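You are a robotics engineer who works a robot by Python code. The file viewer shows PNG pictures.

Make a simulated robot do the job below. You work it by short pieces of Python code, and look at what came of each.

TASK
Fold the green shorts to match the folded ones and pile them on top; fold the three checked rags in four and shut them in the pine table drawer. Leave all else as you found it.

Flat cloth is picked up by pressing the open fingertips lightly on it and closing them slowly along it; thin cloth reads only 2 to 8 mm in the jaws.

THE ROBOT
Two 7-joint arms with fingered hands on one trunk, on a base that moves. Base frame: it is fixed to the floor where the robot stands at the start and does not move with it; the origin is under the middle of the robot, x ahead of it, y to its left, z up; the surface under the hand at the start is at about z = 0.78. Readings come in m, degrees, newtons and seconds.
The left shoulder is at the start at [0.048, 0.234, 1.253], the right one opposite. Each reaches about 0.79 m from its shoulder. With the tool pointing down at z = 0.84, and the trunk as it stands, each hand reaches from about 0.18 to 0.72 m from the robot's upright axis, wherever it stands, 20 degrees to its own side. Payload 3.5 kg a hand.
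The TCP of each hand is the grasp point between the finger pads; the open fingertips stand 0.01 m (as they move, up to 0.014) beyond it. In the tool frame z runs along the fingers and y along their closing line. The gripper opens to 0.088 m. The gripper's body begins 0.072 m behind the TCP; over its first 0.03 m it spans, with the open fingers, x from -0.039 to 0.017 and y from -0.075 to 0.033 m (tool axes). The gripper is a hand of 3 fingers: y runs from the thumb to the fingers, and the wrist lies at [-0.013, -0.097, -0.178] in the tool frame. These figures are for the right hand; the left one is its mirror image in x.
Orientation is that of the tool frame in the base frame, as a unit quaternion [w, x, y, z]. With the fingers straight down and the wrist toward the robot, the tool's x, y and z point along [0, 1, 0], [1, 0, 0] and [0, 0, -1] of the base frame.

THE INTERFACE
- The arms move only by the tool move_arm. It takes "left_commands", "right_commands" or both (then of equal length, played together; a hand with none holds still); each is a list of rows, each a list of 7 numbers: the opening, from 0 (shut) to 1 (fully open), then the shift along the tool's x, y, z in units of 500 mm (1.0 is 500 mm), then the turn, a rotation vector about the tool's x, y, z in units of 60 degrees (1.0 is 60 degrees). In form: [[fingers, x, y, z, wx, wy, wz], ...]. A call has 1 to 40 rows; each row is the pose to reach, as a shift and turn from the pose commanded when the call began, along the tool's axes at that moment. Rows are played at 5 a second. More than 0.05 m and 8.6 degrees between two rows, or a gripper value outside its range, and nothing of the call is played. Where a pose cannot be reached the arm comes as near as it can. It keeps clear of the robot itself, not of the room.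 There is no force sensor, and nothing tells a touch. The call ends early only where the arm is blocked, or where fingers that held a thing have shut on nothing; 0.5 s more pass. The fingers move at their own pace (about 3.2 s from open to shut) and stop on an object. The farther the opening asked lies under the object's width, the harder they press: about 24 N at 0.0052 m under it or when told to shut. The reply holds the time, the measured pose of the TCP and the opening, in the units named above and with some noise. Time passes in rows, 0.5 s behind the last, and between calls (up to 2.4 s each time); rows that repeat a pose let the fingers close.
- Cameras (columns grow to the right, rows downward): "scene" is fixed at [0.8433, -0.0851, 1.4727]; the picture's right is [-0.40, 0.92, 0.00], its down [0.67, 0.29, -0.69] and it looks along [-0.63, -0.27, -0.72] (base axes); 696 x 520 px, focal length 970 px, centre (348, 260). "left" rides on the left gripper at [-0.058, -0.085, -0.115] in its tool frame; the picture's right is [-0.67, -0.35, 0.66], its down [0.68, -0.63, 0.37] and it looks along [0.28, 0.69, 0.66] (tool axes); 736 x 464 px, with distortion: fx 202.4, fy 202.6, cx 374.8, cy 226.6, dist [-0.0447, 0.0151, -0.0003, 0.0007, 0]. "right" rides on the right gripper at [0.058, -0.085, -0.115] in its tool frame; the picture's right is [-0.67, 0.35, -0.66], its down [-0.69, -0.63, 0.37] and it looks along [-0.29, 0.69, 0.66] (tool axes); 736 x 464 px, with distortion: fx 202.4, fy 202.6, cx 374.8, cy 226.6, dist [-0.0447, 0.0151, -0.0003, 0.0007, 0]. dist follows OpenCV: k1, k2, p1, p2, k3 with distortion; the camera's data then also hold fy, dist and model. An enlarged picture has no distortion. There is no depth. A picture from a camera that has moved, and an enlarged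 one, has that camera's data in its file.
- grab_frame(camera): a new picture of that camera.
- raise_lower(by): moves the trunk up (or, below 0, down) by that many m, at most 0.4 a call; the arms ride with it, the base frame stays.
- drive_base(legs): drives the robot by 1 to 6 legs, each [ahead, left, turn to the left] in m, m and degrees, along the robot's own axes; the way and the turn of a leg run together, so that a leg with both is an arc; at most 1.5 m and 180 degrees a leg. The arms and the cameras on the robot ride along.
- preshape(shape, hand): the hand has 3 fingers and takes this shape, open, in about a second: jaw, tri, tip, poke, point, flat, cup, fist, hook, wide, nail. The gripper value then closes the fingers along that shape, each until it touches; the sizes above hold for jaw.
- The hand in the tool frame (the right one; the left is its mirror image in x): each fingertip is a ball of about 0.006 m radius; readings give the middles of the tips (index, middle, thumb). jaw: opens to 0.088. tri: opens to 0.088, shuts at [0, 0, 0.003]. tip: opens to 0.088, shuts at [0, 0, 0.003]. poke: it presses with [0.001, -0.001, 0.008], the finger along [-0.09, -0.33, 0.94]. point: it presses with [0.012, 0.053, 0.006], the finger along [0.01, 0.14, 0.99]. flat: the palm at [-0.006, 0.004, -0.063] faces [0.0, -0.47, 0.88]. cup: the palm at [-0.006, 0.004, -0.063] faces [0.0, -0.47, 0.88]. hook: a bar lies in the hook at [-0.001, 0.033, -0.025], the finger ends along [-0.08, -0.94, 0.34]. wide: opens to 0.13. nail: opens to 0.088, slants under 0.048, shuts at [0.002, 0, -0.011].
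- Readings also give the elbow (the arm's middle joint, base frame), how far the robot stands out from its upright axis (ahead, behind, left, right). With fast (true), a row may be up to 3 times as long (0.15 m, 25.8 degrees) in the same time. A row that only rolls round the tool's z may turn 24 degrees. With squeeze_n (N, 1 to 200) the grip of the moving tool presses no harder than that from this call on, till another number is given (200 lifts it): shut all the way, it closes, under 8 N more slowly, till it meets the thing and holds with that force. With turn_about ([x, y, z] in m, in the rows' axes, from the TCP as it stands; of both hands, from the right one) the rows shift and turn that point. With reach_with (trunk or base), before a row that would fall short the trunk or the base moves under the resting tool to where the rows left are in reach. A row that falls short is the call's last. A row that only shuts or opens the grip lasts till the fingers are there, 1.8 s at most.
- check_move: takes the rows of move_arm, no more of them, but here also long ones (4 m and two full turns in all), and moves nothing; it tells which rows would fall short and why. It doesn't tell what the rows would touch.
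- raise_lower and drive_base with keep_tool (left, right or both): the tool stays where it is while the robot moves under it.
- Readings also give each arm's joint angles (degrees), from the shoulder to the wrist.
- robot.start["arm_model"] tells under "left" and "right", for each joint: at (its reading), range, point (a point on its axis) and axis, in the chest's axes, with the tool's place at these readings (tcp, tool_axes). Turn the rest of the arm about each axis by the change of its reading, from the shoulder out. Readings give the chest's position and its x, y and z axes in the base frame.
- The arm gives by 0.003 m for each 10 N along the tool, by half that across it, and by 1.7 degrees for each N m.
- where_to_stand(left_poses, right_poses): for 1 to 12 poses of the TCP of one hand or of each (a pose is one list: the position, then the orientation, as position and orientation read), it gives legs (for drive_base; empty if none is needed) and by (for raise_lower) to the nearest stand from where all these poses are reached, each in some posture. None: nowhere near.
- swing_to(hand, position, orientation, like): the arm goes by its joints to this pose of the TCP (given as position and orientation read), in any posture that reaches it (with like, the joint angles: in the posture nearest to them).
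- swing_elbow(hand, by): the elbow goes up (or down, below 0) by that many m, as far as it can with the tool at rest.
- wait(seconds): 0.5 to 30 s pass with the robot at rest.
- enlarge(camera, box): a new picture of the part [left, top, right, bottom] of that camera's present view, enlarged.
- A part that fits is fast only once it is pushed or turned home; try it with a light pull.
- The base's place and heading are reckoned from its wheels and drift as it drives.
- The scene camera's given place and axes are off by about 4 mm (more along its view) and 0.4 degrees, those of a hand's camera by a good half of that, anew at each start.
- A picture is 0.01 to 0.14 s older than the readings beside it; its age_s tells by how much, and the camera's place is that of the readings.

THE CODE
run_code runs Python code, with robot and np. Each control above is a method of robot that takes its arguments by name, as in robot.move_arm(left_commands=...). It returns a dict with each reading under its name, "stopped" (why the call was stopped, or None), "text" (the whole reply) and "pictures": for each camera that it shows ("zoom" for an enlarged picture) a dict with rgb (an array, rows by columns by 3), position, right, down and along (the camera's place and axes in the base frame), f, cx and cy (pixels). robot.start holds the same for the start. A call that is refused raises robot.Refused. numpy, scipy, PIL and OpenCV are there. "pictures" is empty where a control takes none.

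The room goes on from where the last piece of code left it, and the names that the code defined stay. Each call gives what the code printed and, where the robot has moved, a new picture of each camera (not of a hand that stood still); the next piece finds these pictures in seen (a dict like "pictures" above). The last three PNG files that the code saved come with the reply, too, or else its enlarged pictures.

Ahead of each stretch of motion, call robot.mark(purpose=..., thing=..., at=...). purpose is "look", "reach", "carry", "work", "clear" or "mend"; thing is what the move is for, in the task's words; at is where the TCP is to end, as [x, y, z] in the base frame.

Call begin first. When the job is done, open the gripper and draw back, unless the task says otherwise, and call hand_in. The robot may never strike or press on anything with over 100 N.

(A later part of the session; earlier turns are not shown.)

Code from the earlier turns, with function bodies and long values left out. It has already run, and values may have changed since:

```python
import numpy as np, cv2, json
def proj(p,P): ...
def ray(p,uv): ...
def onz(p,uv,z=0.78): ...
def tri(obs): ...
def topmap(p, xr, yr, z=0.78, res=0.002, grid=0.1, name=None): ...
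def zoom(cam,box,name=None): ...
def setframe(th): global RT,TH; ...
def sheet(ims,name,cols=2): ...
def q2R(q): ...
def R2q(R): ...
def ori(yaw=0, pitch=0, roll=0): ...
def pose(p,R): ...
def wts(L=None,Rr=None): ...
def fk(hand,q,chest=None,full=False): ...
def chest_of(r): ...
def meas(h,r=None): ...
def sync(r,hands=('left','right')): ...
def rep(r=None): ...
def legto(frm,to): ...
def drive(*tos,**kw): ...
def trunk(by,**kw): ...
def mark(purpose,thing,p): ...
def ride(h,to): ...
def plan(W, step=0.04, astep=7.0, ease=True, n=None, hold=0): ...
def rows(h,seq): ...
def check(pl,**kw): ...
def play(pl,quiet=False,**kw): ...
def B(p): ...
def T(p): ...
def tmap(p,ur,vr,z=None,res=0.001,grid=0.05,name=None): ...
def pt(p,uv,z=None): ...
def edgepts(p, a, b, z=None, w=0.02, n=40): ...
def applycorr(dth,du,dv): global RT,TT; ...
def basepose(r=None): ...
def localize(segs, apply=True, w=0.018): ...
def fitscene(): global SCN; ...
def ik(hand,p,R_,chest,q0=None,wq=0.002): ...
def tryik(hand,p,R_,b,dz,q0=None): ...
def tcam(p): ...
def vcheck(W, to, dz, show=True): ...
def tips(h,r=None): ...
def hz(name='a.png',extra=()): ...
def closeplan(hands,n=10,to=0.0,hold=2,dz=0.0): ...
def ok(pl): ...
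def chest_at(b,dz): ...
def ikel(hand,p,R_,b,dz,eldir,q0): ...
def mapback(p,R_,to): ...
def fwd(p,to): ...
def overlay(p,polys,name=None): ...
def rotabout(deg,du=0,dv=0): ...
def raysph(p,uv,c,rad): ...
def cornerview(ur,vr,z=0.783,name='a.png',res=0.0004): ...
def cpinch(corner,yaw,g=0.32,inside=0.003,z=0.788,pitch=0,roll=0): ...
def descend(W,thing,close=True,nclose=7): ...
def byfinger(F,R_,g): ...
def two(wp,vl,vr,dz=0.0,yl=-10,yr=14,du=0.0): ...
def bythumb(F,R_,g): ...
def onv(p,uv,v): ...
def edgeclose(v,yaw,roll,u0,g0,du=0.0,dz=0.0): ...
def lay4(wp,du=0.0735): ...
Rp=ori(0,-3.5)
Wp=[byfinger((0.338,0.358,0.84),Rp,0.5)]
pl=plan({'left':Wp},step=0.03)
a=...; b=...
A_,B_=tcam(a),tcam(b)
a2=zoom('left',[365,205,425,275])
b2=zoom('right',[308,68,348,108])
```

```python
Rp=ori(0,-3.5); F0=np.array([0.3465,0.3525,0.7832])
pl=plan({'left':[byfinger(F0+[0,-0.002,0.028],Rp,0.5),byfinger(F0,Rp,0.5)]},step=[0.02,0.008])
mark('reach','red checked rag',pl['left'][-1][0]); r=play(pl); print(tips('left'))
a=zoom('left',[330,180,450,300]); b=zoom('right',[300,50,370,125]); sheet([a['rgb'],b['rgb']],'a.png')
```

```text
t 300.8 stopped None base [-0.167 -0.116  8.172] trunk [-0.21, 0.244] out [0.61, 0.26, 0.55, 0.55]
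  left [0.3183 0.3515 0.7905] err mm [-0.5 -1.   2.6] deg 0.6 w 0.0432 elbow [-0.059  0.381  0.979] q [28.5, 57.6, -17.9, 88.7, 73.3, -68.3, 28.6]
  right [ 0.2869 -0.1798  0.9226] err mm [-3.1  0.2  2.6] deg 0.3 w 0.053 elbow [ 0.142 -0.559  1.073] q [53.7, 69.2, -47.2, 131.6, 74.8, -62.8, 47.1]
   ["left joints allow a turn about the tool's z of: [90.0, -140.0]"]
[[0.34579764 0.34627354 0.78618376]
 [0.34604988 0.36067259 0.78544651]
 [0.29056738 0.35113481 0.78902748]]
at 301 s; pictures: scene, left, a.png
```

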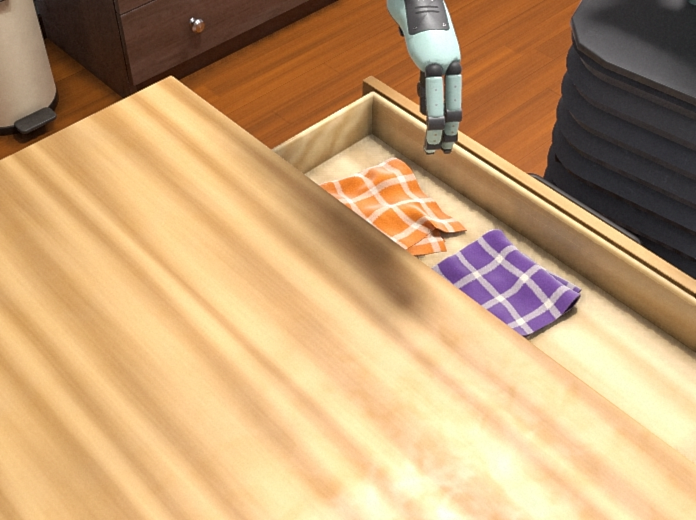

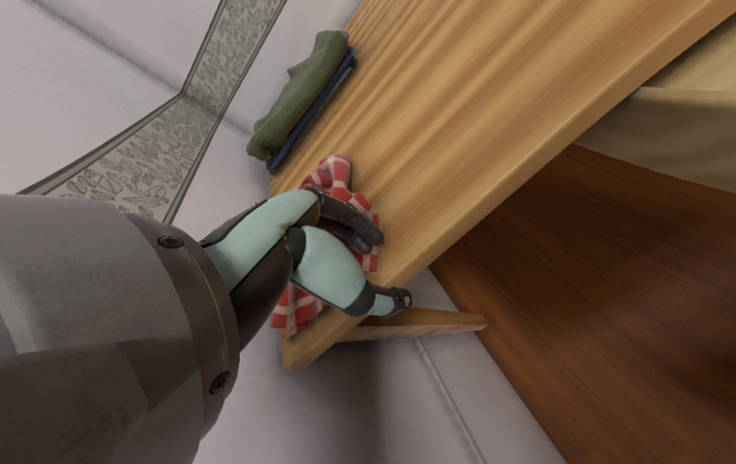

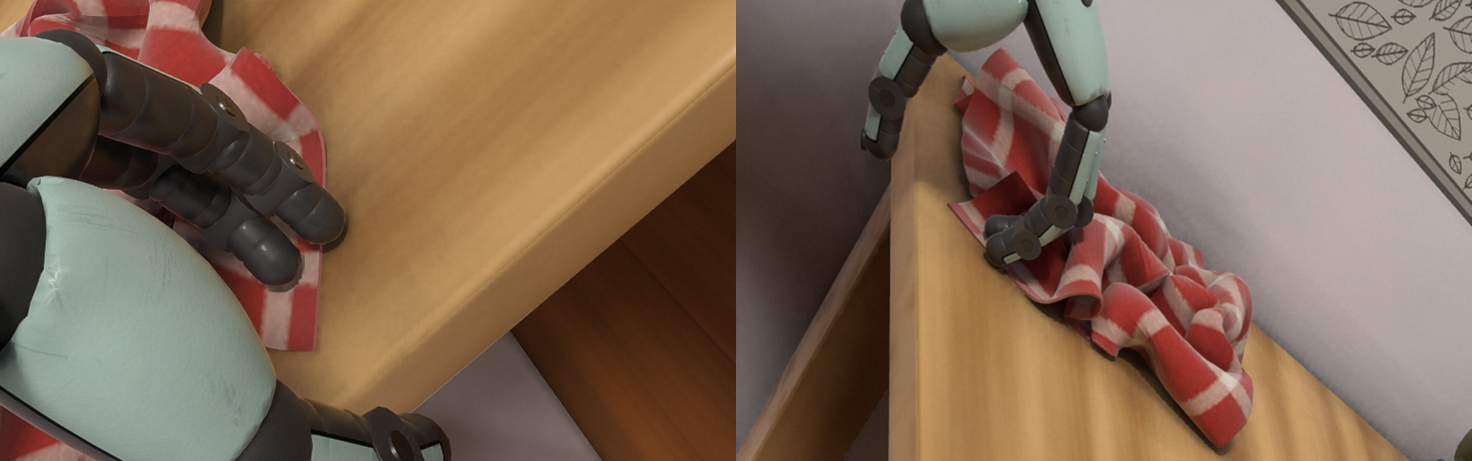

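```python
Wd=[byfinger((0.36,0.33,0.7838),ori(2,-3.5,-5),0.5),byfinger((0.42,0.262,0.7838),ori(8,-3.5,-6),0.5),byfinger((0.485,0.165,0.7838),ori(10,-3.5,-6),0.5),byfinger((0.488,0.07,0.7838),ori(2,-3.5,-6),0.5),byfinger((0.425,0.0,0.7838),ori(-8,-3.5,-6),0.5)]
pl=plan({'left':Wd},step=0.024)
if check(pl):
    mark('work','red checked rag',Wd[-1][0]); r=play(pl); print(tips('left'))
    a=zoom('left',[200,160,520,464]); b=zoom('right',[260,40,460,240]); ur,vr=(0.26,0.68),(-0.08,0.42)
    sheet([a['rgb'],b['rgb'],tmap(a,ur,vr,z=0.783,res=0.0007),tmap(b,ur,vr,z=0.783,res=0.0007)],'a.png')
```

```text
19 rows: every row is in reach
t 305.2 stopped None base [-0.167 -0.116  8.172] trunk [-0.21, 0.244] out [0.64, 0.26, 0.36, 0.55]
  left [0.3973 0.0024 0.7923] err mm [-0.2 -1.8  3.8] deg 0.5 w 0.0442 elbow [0.081 0.211 0.932] q [51.4, 20.5, -37.5, 83.5, 52.6, -84.4, 59.0]
  right [ 0.2874 -0.1802  0.9226] err mm [-2.6 -0.2  2.6] deg 0.3 w 0.053 elbow [ 0.142 -0.559  1.073] q [53.7, 69.3, -47.2, 131.6, 74.8, -62.9, 47.1]
   ["left joints allow a turn about the tool's z of: [90.0, -100.0]"]
[[ 0.42382789 -0.00688213  0.78850471]
 [ 0.42598958  0.00720428  0.7863047 ]
 [ 0.36978923  0.0056157   0.79089787]]
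at 305 s; pictures: scene, left, a.png
```

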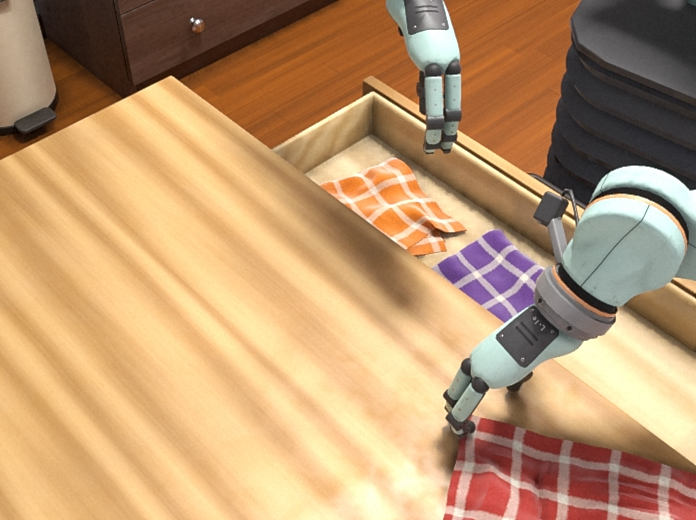

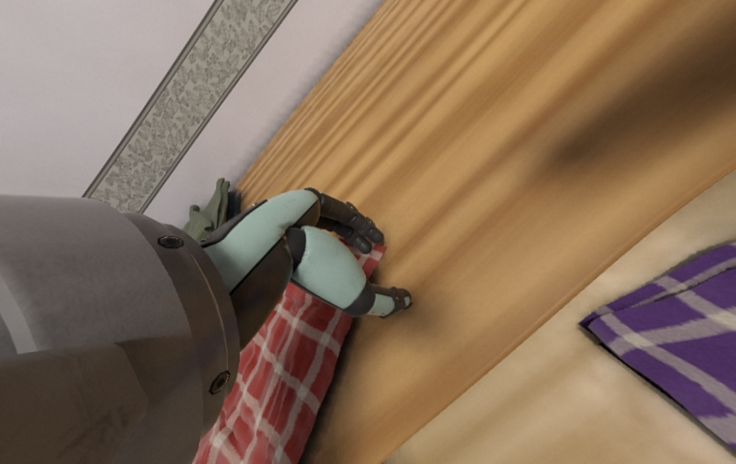

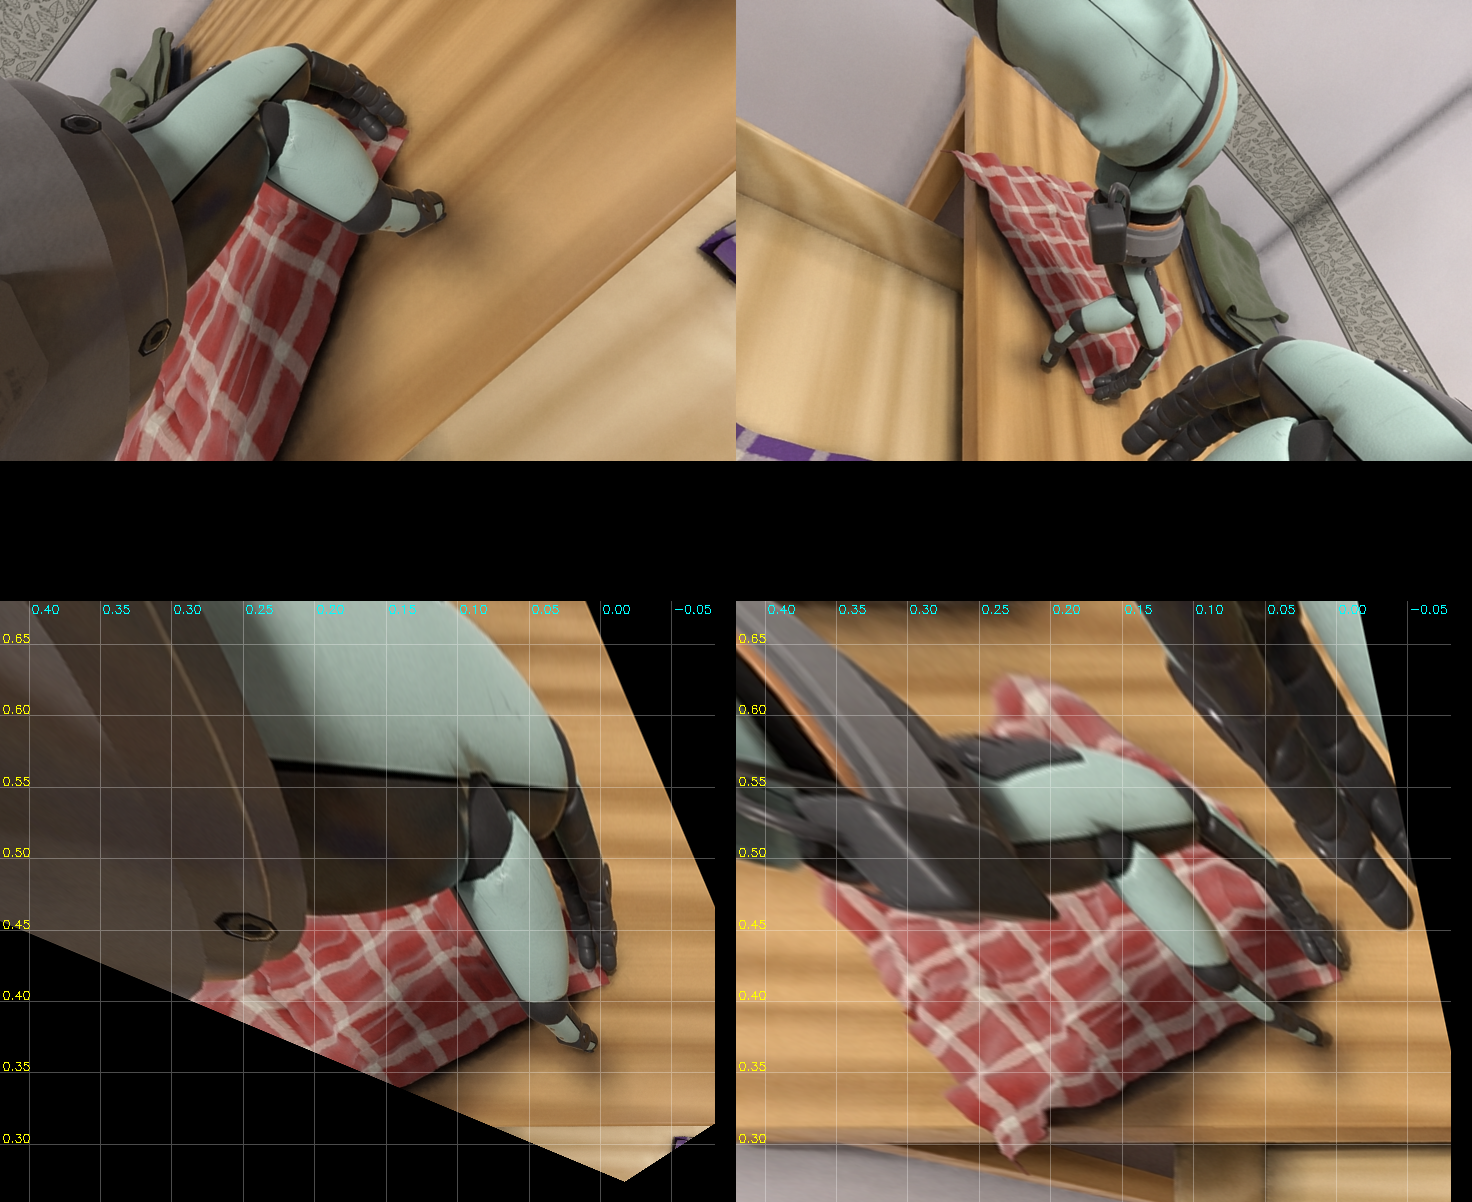

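```python
RL=ori(8,38,-2); RR=ori(25,-3)
WL=[((0.39,0.015,0.83),ori(-6,3,-3),0.52),((0.335,0.13,0.85),ori(0,20,-2),0.6),byfinger((0.322,0.222,0.83),RL,0.55)]
WR=[((0.30,-0.175,0.915),ori(52,7),0.6),((0.35,-0.11,0.885),ori(40,3),0.6),byfinger((0.428,0.008,0.83),RR,0.6)]
pl=plan({'left':WL,'right':WR},step=[0.02,0.04,0.04],astep=7.5)
if check(pl):
    mark('reach','red checked rag',WR[-1][0]); r=play(pl); print(tips('left'),tips('right'))
    a=zoom('left',[330,190,490,350]); b=zoom('right',[250,160,420,330]); c=zoom('right',[130,0,330,160]); s=zoom('scene',[400,330,696,520])
    sheet([a['rgb'],b['rgb'],c['rgb'],tmap(b,(0.37,0.50),(-0.05,0.09),z=0.782,res=0.00025,grid=0.02),tmap(a,(0.26,0.39),(0.15,0.29),z=0.782,res=0.00025,grid=0.02),tmap(c,(0.26,0.39),(0.15,0.29),z=0.782,res=0.00025,grid=0.02)],'a.png')
```

```text
11 rows: every row is in reach
t 308.0 stopped None base [-0.167 -0.116  8.272] trunk [-0.21, 0.244] out [0.64, 0.26, 0.51, 0.33]
  left [0.2961 0.2184 0.8143] err mm [-0.5 -0.2  0.5] deg 0.2 w 0.0494 elbow [-0.158  0.32   0.893] q [5.0, 41.3, -20.1, 118.1, -9.5, -43.7, 73.1]
  right [ 0.3966 -0.0053  0.8371] err mm [-2.2  0.3  2.4] deg 0.3 w 0.053 elbow [ 0.222 -0.324  1.02 ] q [72.5, 22.5, -61.0, 80.3, 62.9, -85.3, 78.6]
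   ["left joints allow a turn about the tool's z of: [280.0, -70.0]", "right joints allow a turn about the tool's z of: [80.0, -90.0]"]
[[0.32203732 0.21694879 0.83052162]
 [0.32165483 0.2301923  0.83027068]
 [0.27365698 0.21508675 0.79244426]] [[ 4.23388195e-01  1.24793583e-02  8.32685148e-01]
 [ 4.29048364e-01 -7.71831459e-04  8.31532564e-01]
 [ 3.66796894e-01 -1.88543484e-02  8.35750031e-01]]
at 308 s; pictures: scene, right, left, a.png
```

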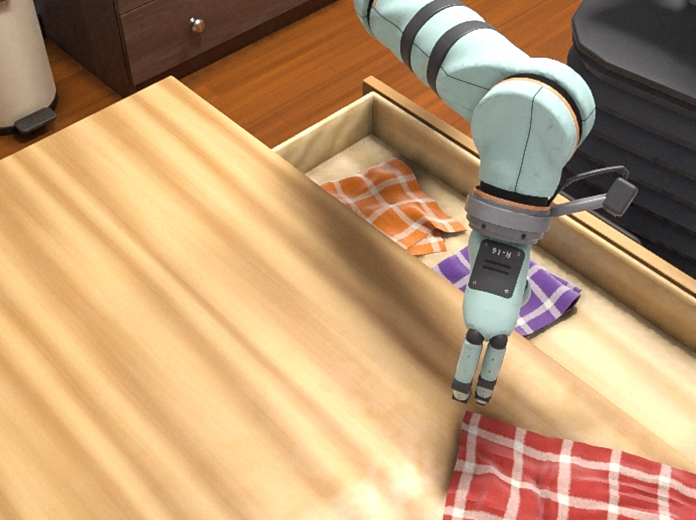

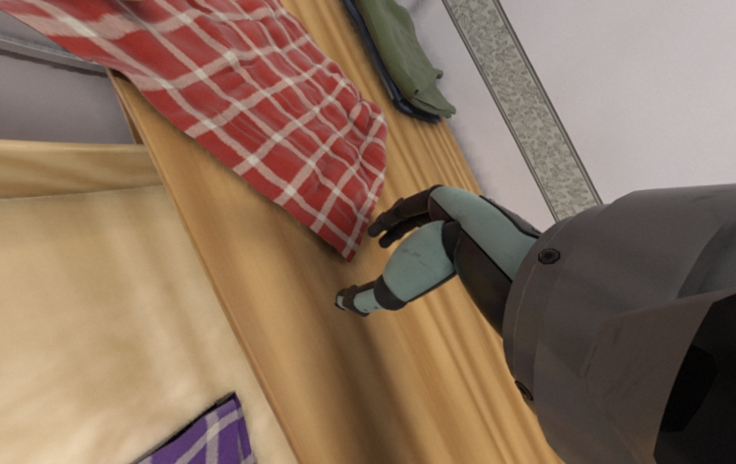

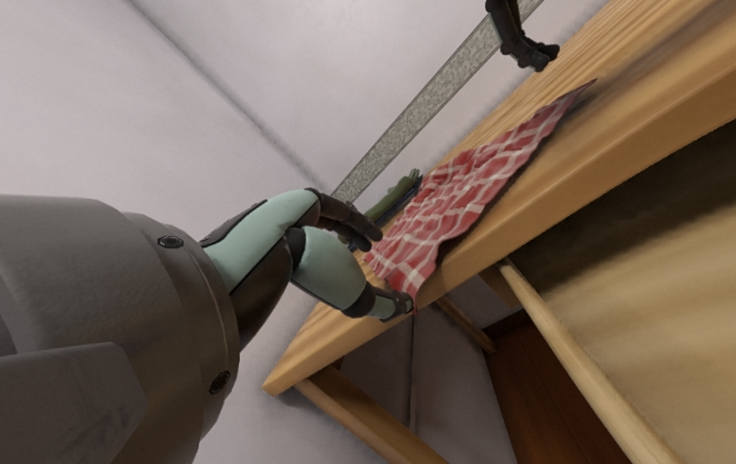

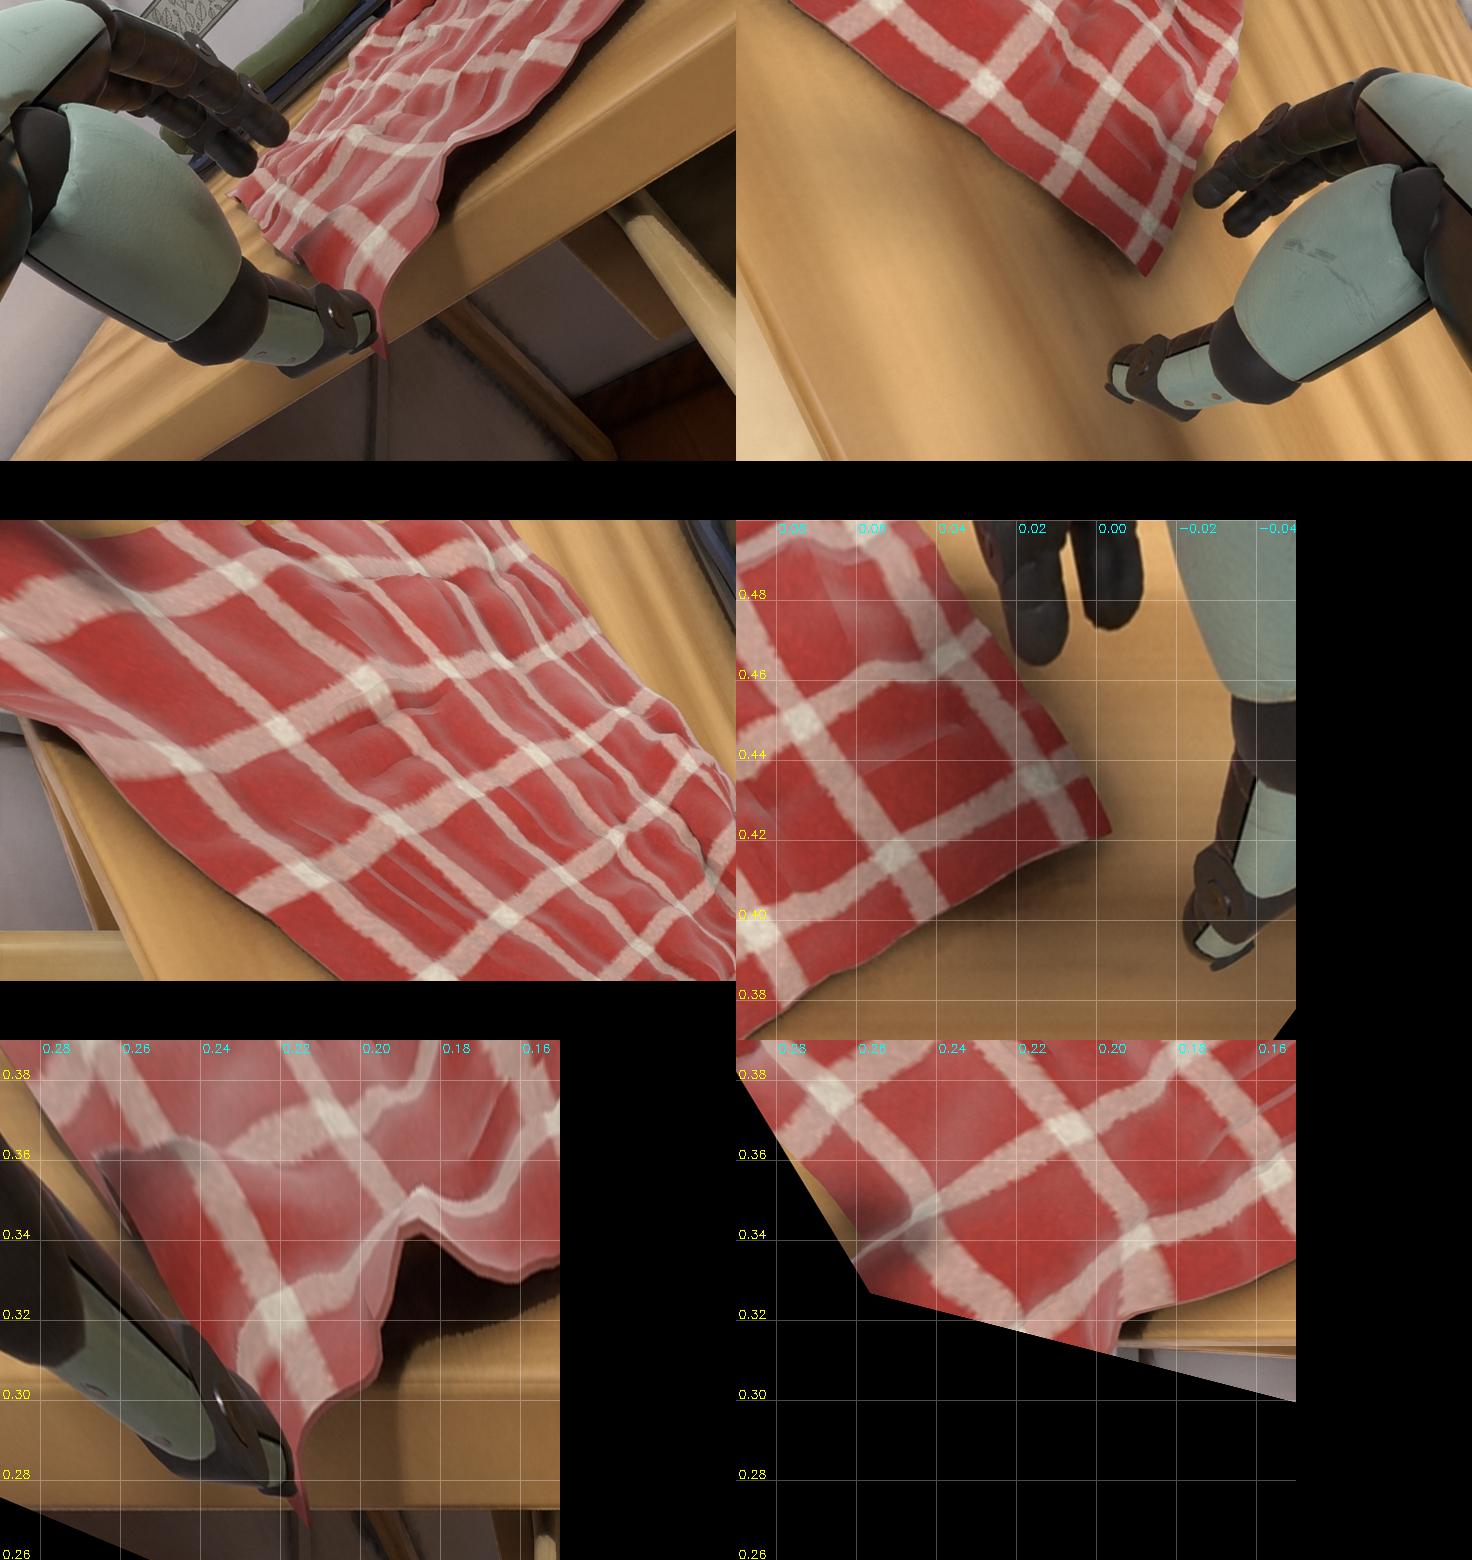

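```python
FL=np.array([0.3175,0.213,0.783]); FR=np.array([0.437,0.019,0.7818])
RL=ori(10,38,-2); RR=ori(28,-3.5)
WL=[byfinger(FL+[0,0,0.02],RL,0.68),byfinger(FL,RL,0.68)]
WR=[byfinger(FR+[0,0,0.02],RR,0.6),byfinger(FR,RR,0.6)]
pl=plan({'left':WL,'right':WR},step=[0.02,0.01])
if check(pl):
    mark('reach','red checked rag',WR[-1][0]); r=play(pl); print(tips('left'),tips('right'))
    if not r['stopped'] and tips('left')[:2,2].min()<0.788 and tips('right')[:2,2].min()<0.788:
        WR=[byfinger((0.397,0.001,0.7818),ori(22,-3.5),0.6),byfinger((0.360,-0.009,0.7818),ori(16,-2),0.62),byfinger((0.343,-0.012,0.7818),ori(13,16),0.64)]
        WL=[byfinger((0.319,0.213,0.783),ori(3,39,-2),0.62),byfinger((0.321,0.214,0.783),ori(-5,40,-3),0.56),byfinger((0.323,0.214,0.783),ori(-9,41,-3),0.52)]
        pl=plan({'left':WL,'right':WR},step=0.018,astep=7)
        if check(pl): mark('work','red checked rag',WR[-1][0]); r=play(pl); print(tips('left'),tips('right'))
a=zoom('left',[330,190,450,310]); b=zoom('right',[300,190,430,320]); c=zoom('right',[0,0,300,200]); d=zoom('left',[490,10,640,160])
sheet([a['rgb'],b['rgb'],c['rgb'],d['rgb']],'a.png')
```

```text
6 rows: every row is in reach
t 309.7 stopped None base [-0.167 -0.116  8.172] trunk [-0.21, 0.244] out [0.65, 0.26, 0.47, 0.32]
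  left [0.2859 0.2072 0.766 ] err mm [-1.9 -0.7  2.8] deg 0.5 w 0.0617 elbow [-0.175  0.279  0.867] q [1.5, 32.5, -20.4, 111.5, -23.2, -37.1, 74.4]
  right [0.4073 0.0047 0.7921] err mm [-1.3  0.7  5.3] deg 0.8 w 0.053 elbow [ 0.212 -0.306  1.003] q [70.6, 18.1, -62.8, 70.1, 57.6, -74.6, 69.8]
   ["left joints allow a turn about the tool's z of: [280.0, -60.0]", "right joints allow a turn about the tool's z of: [70.0, -70.0]"]
[[0.31681503 0.20766768 0.78682366]
 [0.31564326 0.22174041 0.78632855]
 [0.26006799 0.20387096 0.74160896]] [[ 0.43331648  0.02359284  0.78785155]
 [ 0.44040714  0.01070692  0.78668292]
 [ 0.37813984 -0.01019951  0.7905693 ]]
9 rows: every row is in reach
t 312.1 stopped None base [-0.167 -0.116  8.172] trunk [-0.21, 0.244] out [0.55, 0.26, 0.52, 0.33]
  left [0.2987 0.2174 0.7692] err mm [-0.8 -0.5  2.9] deg 0.5 w 0.0466 elbow [-0.158  0.335  0.906] q [5.4, 45.3, -21.4, 102.8, -25.1, -7.3, 72.1]
  right [ 0.3089 -0.0183  0.7803] err mm [-1.3  1.3  5. ] deg 0.6 w 0.0576 elbow [ 0.173 -0.35   0.939] q [56.0, 21.3, -72.4, 101.3, 27.9, -101.4, 115.9]
   ["left joints allow a turn about the tool's z of: [240.0, -90.0]", "right joints allow a turn about the tool's z of: [60.0, -170.0]"]
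[[0.32178873 0.20853449 0.78565881]
 [0.32410227 0.22191418 0.78706641]
 [0.27763686 0.22027393 0.74782619]] [[ 0.34046694 -0.00589992  0.78682812]
 [ 0.3444084  -0.01895069  0.78714799]
 [ 0.27793535 -0.02453561  0.76755584]]
at 312 s; pictures: scene, right, left, a.png
```

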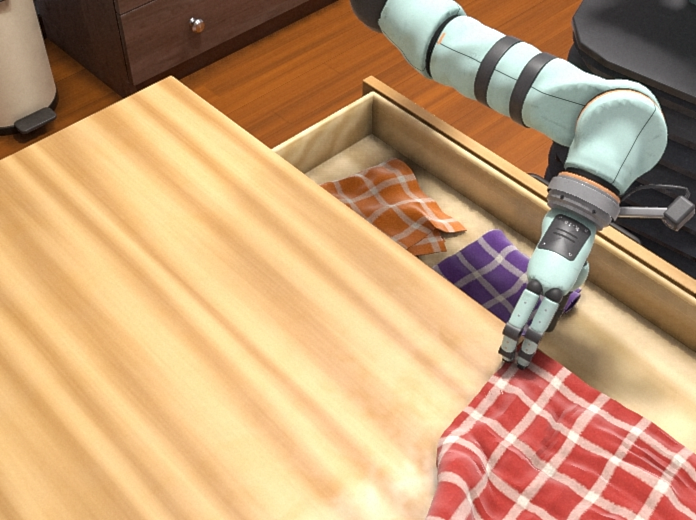

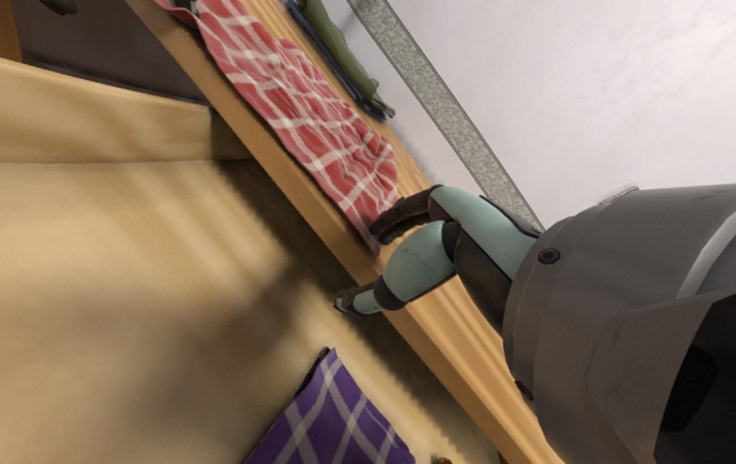

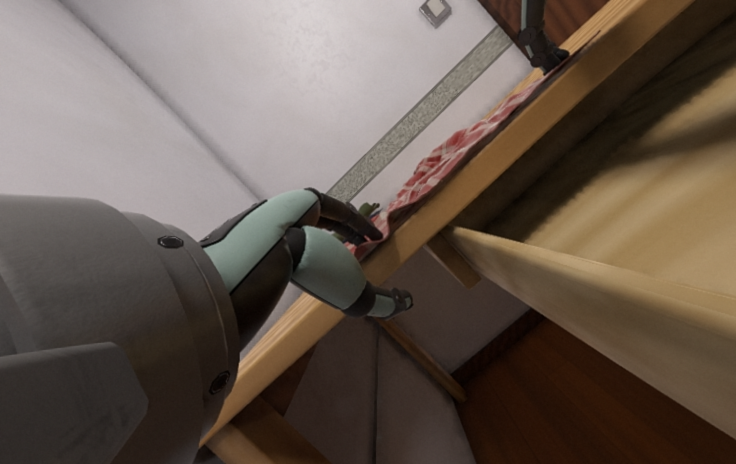

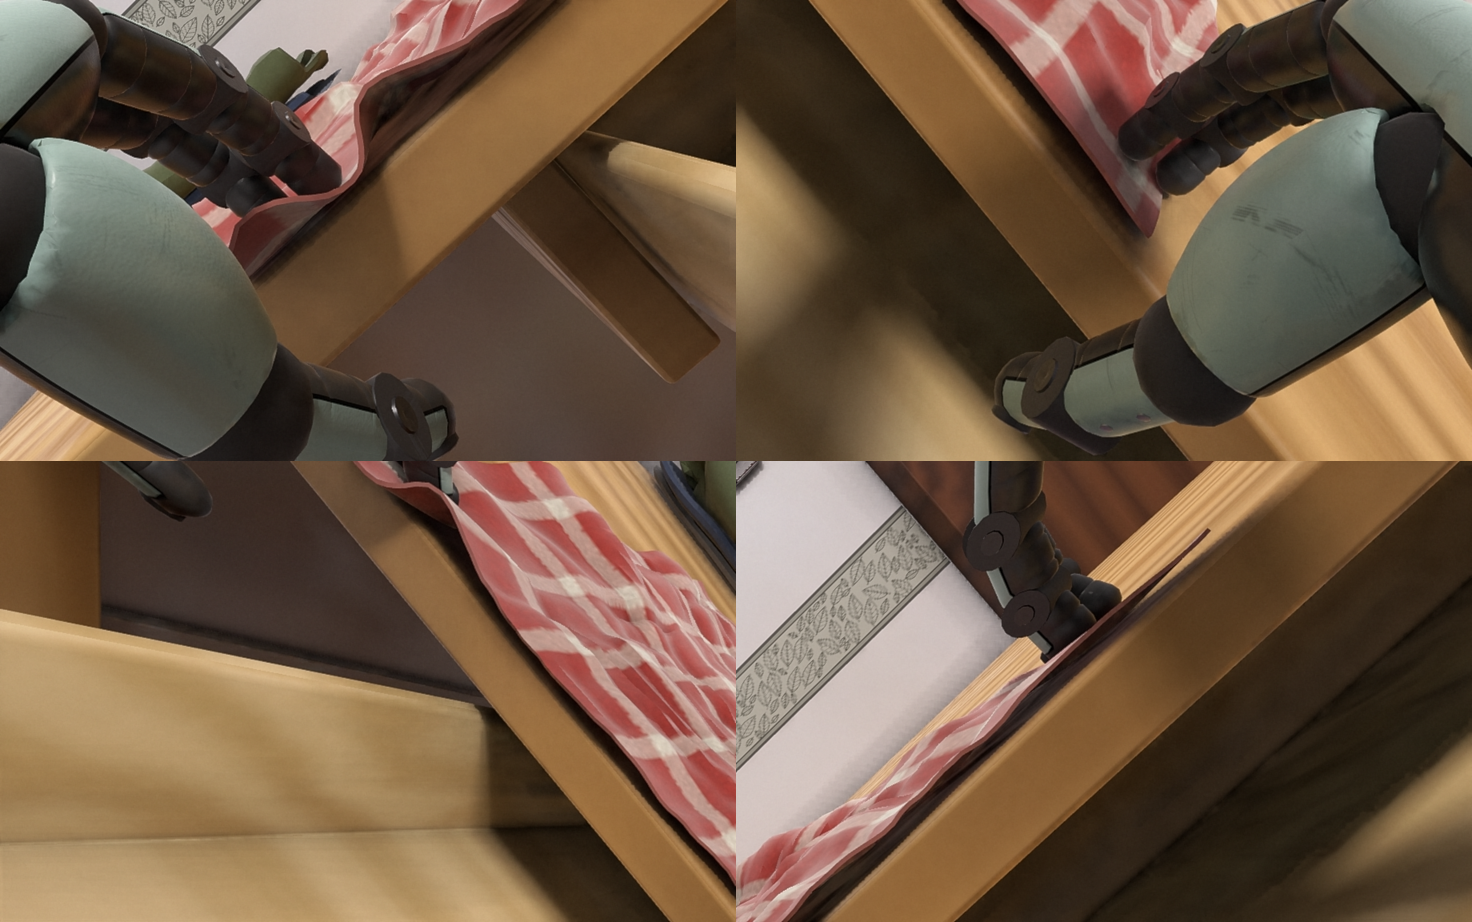

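```python
A_,B_,C_,D_=[tcam(x) for x in (a,b,c,d)]
print('right corner',tri([(B_,(1149-736,237)),(D_,(1209-736,531-461))]))
s=zoom('scene',[470,310,590,410])
m1=tmap(b,(0.29,0.39),(-0.05,0.05),z=0.783,res=0.0002,grid=0.01); m2=tmap(s,(0.29,0.39),(-0.05,0.05),z=0.783,res=0.0002,grid=0.01)
for m in (m1,m2):
    for t in tips('right'): cv2.circle(m,(int((0.05-t[1])/0.0002),int((0.39-t[0])/0.0002)),30,(0,255,0),1)
c2=zoom('right',[120,0,230,60])
sheet([m1,m2,s['rgb'],c2['rgb']],'a.png')
```

```text
right corner (array([ 0.32153014, -0.02269988,  0.7828385 ]), [0.0015223822860847846, 0.0015223822860846743])
at 312 s; pictures: a.png
```

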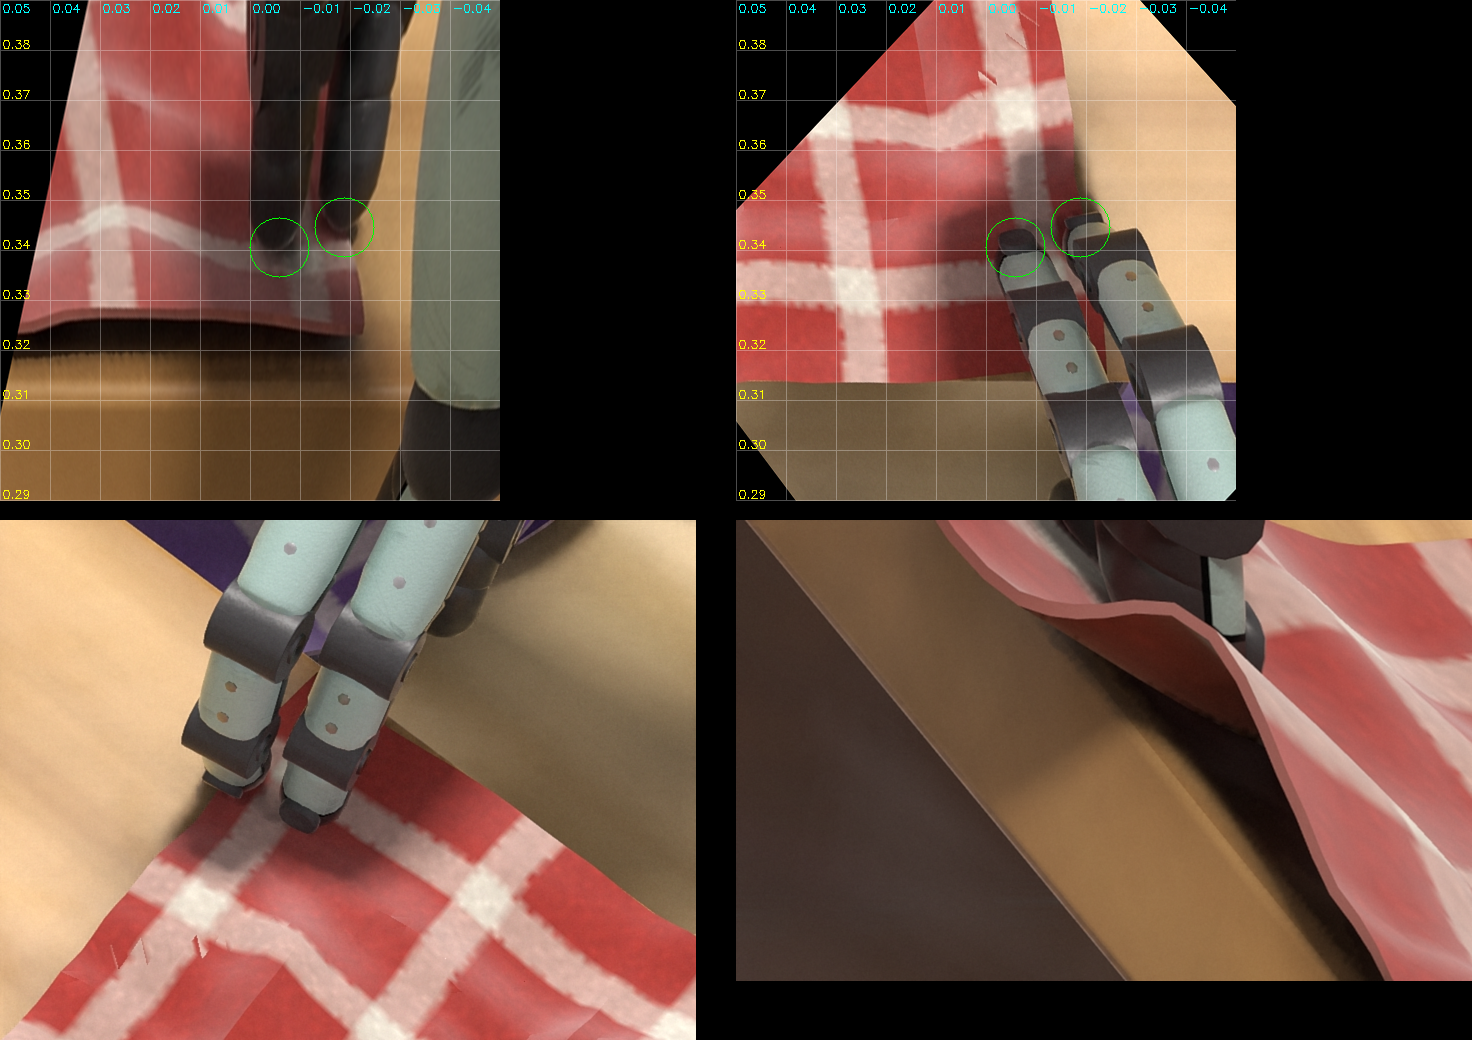

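```python
p1=plan({'left':[byfinger((0.324,0.214,0.7832),ori(-10,43,-4),0.45)],'right':[byfinger((0.326,-0.013,0.7822),ori(7,43),0.45)]},n=4,ease=False)
pl={'left':p1['left']+edgeclose(0.214,-10,-4,0.324,0.45,du=0.0),'right':p1['right']+edgeclose(-0.0125,7,0,0.326,0.45,dz=-0.0007)}
if check(pl):
    mark('reach','red checked rag',pl['right'][-1][0]); r=play(pl); print(tips('left'),tips('right'))
a=zoom('left',[330,190,450,310]); b=zoom('right',[300,190,430,320]); c=zoom('right',[100,0,230,110]); d=zoom('left',[520,0,650,130])
sheet([a['rgb'],b['rgb'],c['rgb'],d['rgb']],'a.png')
```

```text
14 rows: every row is in reach
t 315.6 stopped None base [-0.167 -0.116  8.172] trunk [-0.21, 0.244] out [0.54, 0.26, 0.52, 0.32]
  left [0.3023 0.2151 0.7863] err mm [-0.9 -0.2  3.3] deg 0.6 w 0.0 elbow [-0.16   0.332  0.903] q [4.8, 44.3, -18.9, 103.4, -26.5, -3.4, 71.0]
  right [ 0.3002 -0.0123  0.7848] err mm [-2.9  1.   2.5] deg 0.5 w 0.0 elbow [ 0.135 -0.329  0.902] q [49.3, 14.5, -82.0, 93.9, -4.6, -111.4, 133.1]
   ["left joints allow a turn about the tool's z of: [230.0, -100.0]", "right joints allow a turn about the tool's z of: [50.0, -140.0]"]
[[0.30409502 0.20546197 0.78665896]
 [0.3107541  0.22266335 0.78713762]
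 [0.30080439 0.21665408 0.78221503]] [[ 0.30196013 -0.00611567  0.78296909]
 [ 0.30634367 -0.02109365  0.78373381]
 [ 0.29842442 -0.01442524  0.77861251]]
at 316 s; pictures: scene, right, left, a.png
```

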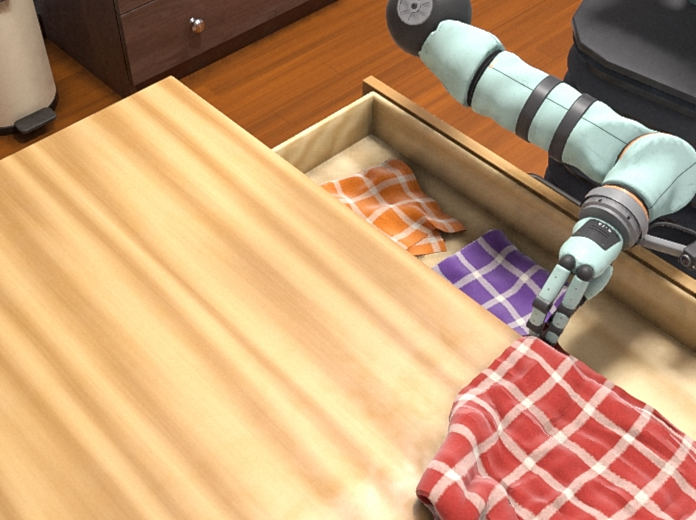

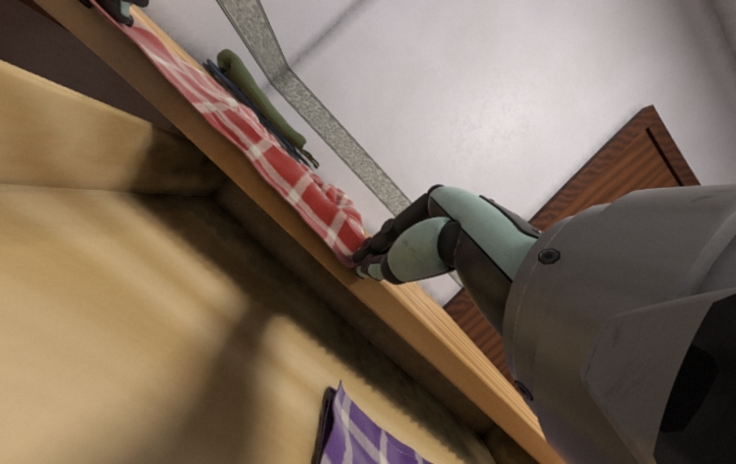

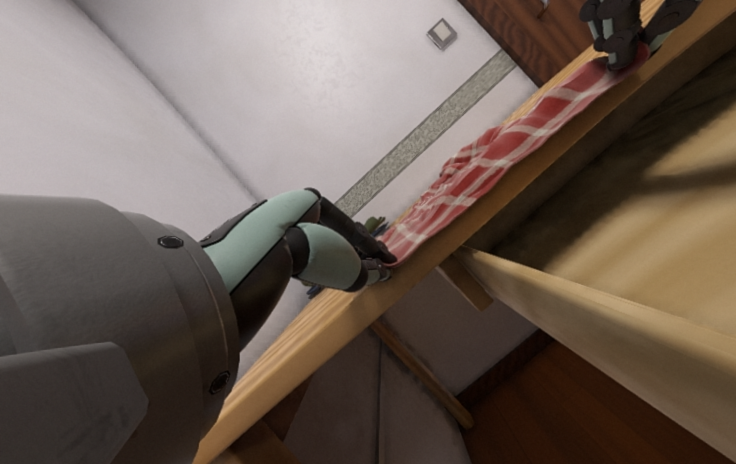

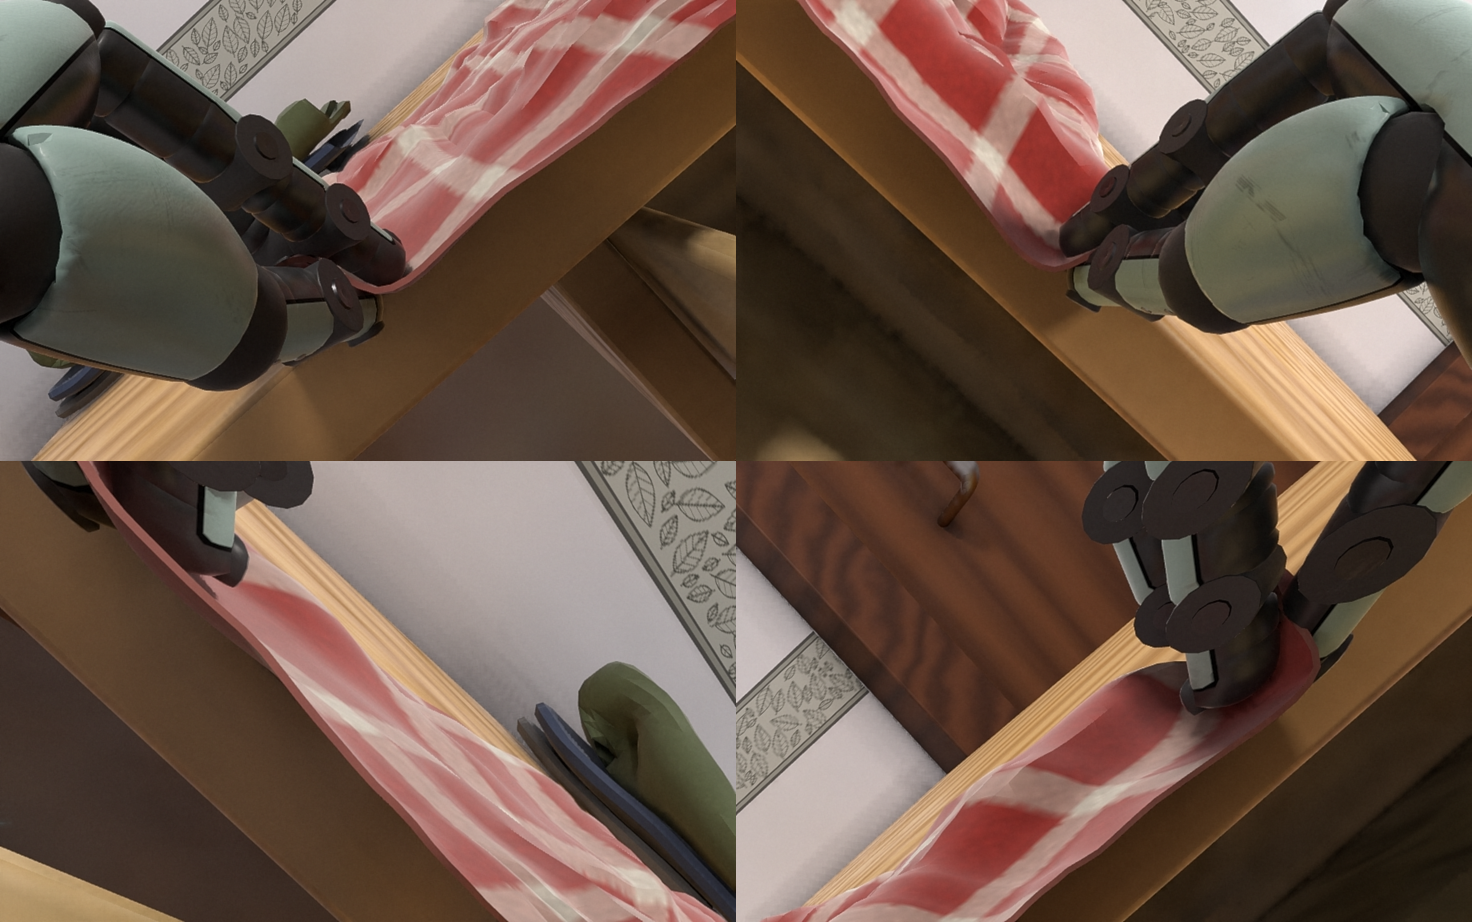

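```python
s0=zoom('scene',[400,370,600,520])
wp=[(0.298,0.80,41,0.0),(0.283,0.835,30,0.3),(0.282,0.876,14,1)]
WL=[((u,0.2165+0.002*f,z),ori(-11,pi,-2 if k==0 else 0),0) for k,(u,z,pi,f) in enumerate(wp)]
WR=[((u,-0.0135-0.002*f,z),ori(8+4*f,pi),0) for k,(u,z,pi,f) in enumerate(wp)]
pl=plan({'left':WL,'right':WR},step=[0.012,0.018,0.018],astep=5)
if check(pl):
    mark('work','red checked rag',WR[-1][0]); r=play(pl)
    a=zoom('left',[330,40,650,340]); b=zoom('right',[100,40,440,340]); s=zoom('scene',[380,300,696,520])
    ur,vr=(0.26,0.56),(-0.09,0.31)
    sheet([a['rgb'],b['rgb']]+[tmap(q,ur,vr,z=0.781,res=0.0006) for q in (a,b)]+[s0['rgb'],s['rgb']],'a.png')
```

```text
9 rows: every row is in reach
t 318.3 stopped None base [-0.167 -0.116  8.172] trunk [-0.21, 0.244] out [0.53, 0.26, 0.59, 0.31]
  left [0.2797 0.218  0.8773] err mm [-2.3 -0.5  1.3] deg 0.3 w 0.0 elbow [-0.072  0.425  1.112] q [43.2, 85.0, -52.4, 125.3, 43.1, -42.9, 71.3]
  right [ 0.2791 -0.0131  0.8787] err mm [-2.9  2.4  2.7] deg 0.3 w 0.0 elbow [ 0.145 -0.318  0.911] q [50.0, 12.2, -53.9, 114.3, 39.5, -127.9, 108.8]
   ["left joints allow a turn about the tool's z of: [20.0, -80.0]", "right joints allow a turn about the tool's z of: [40.0, -320.0]"]
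at 318 s; pictures: scene, right, left, a.png
```

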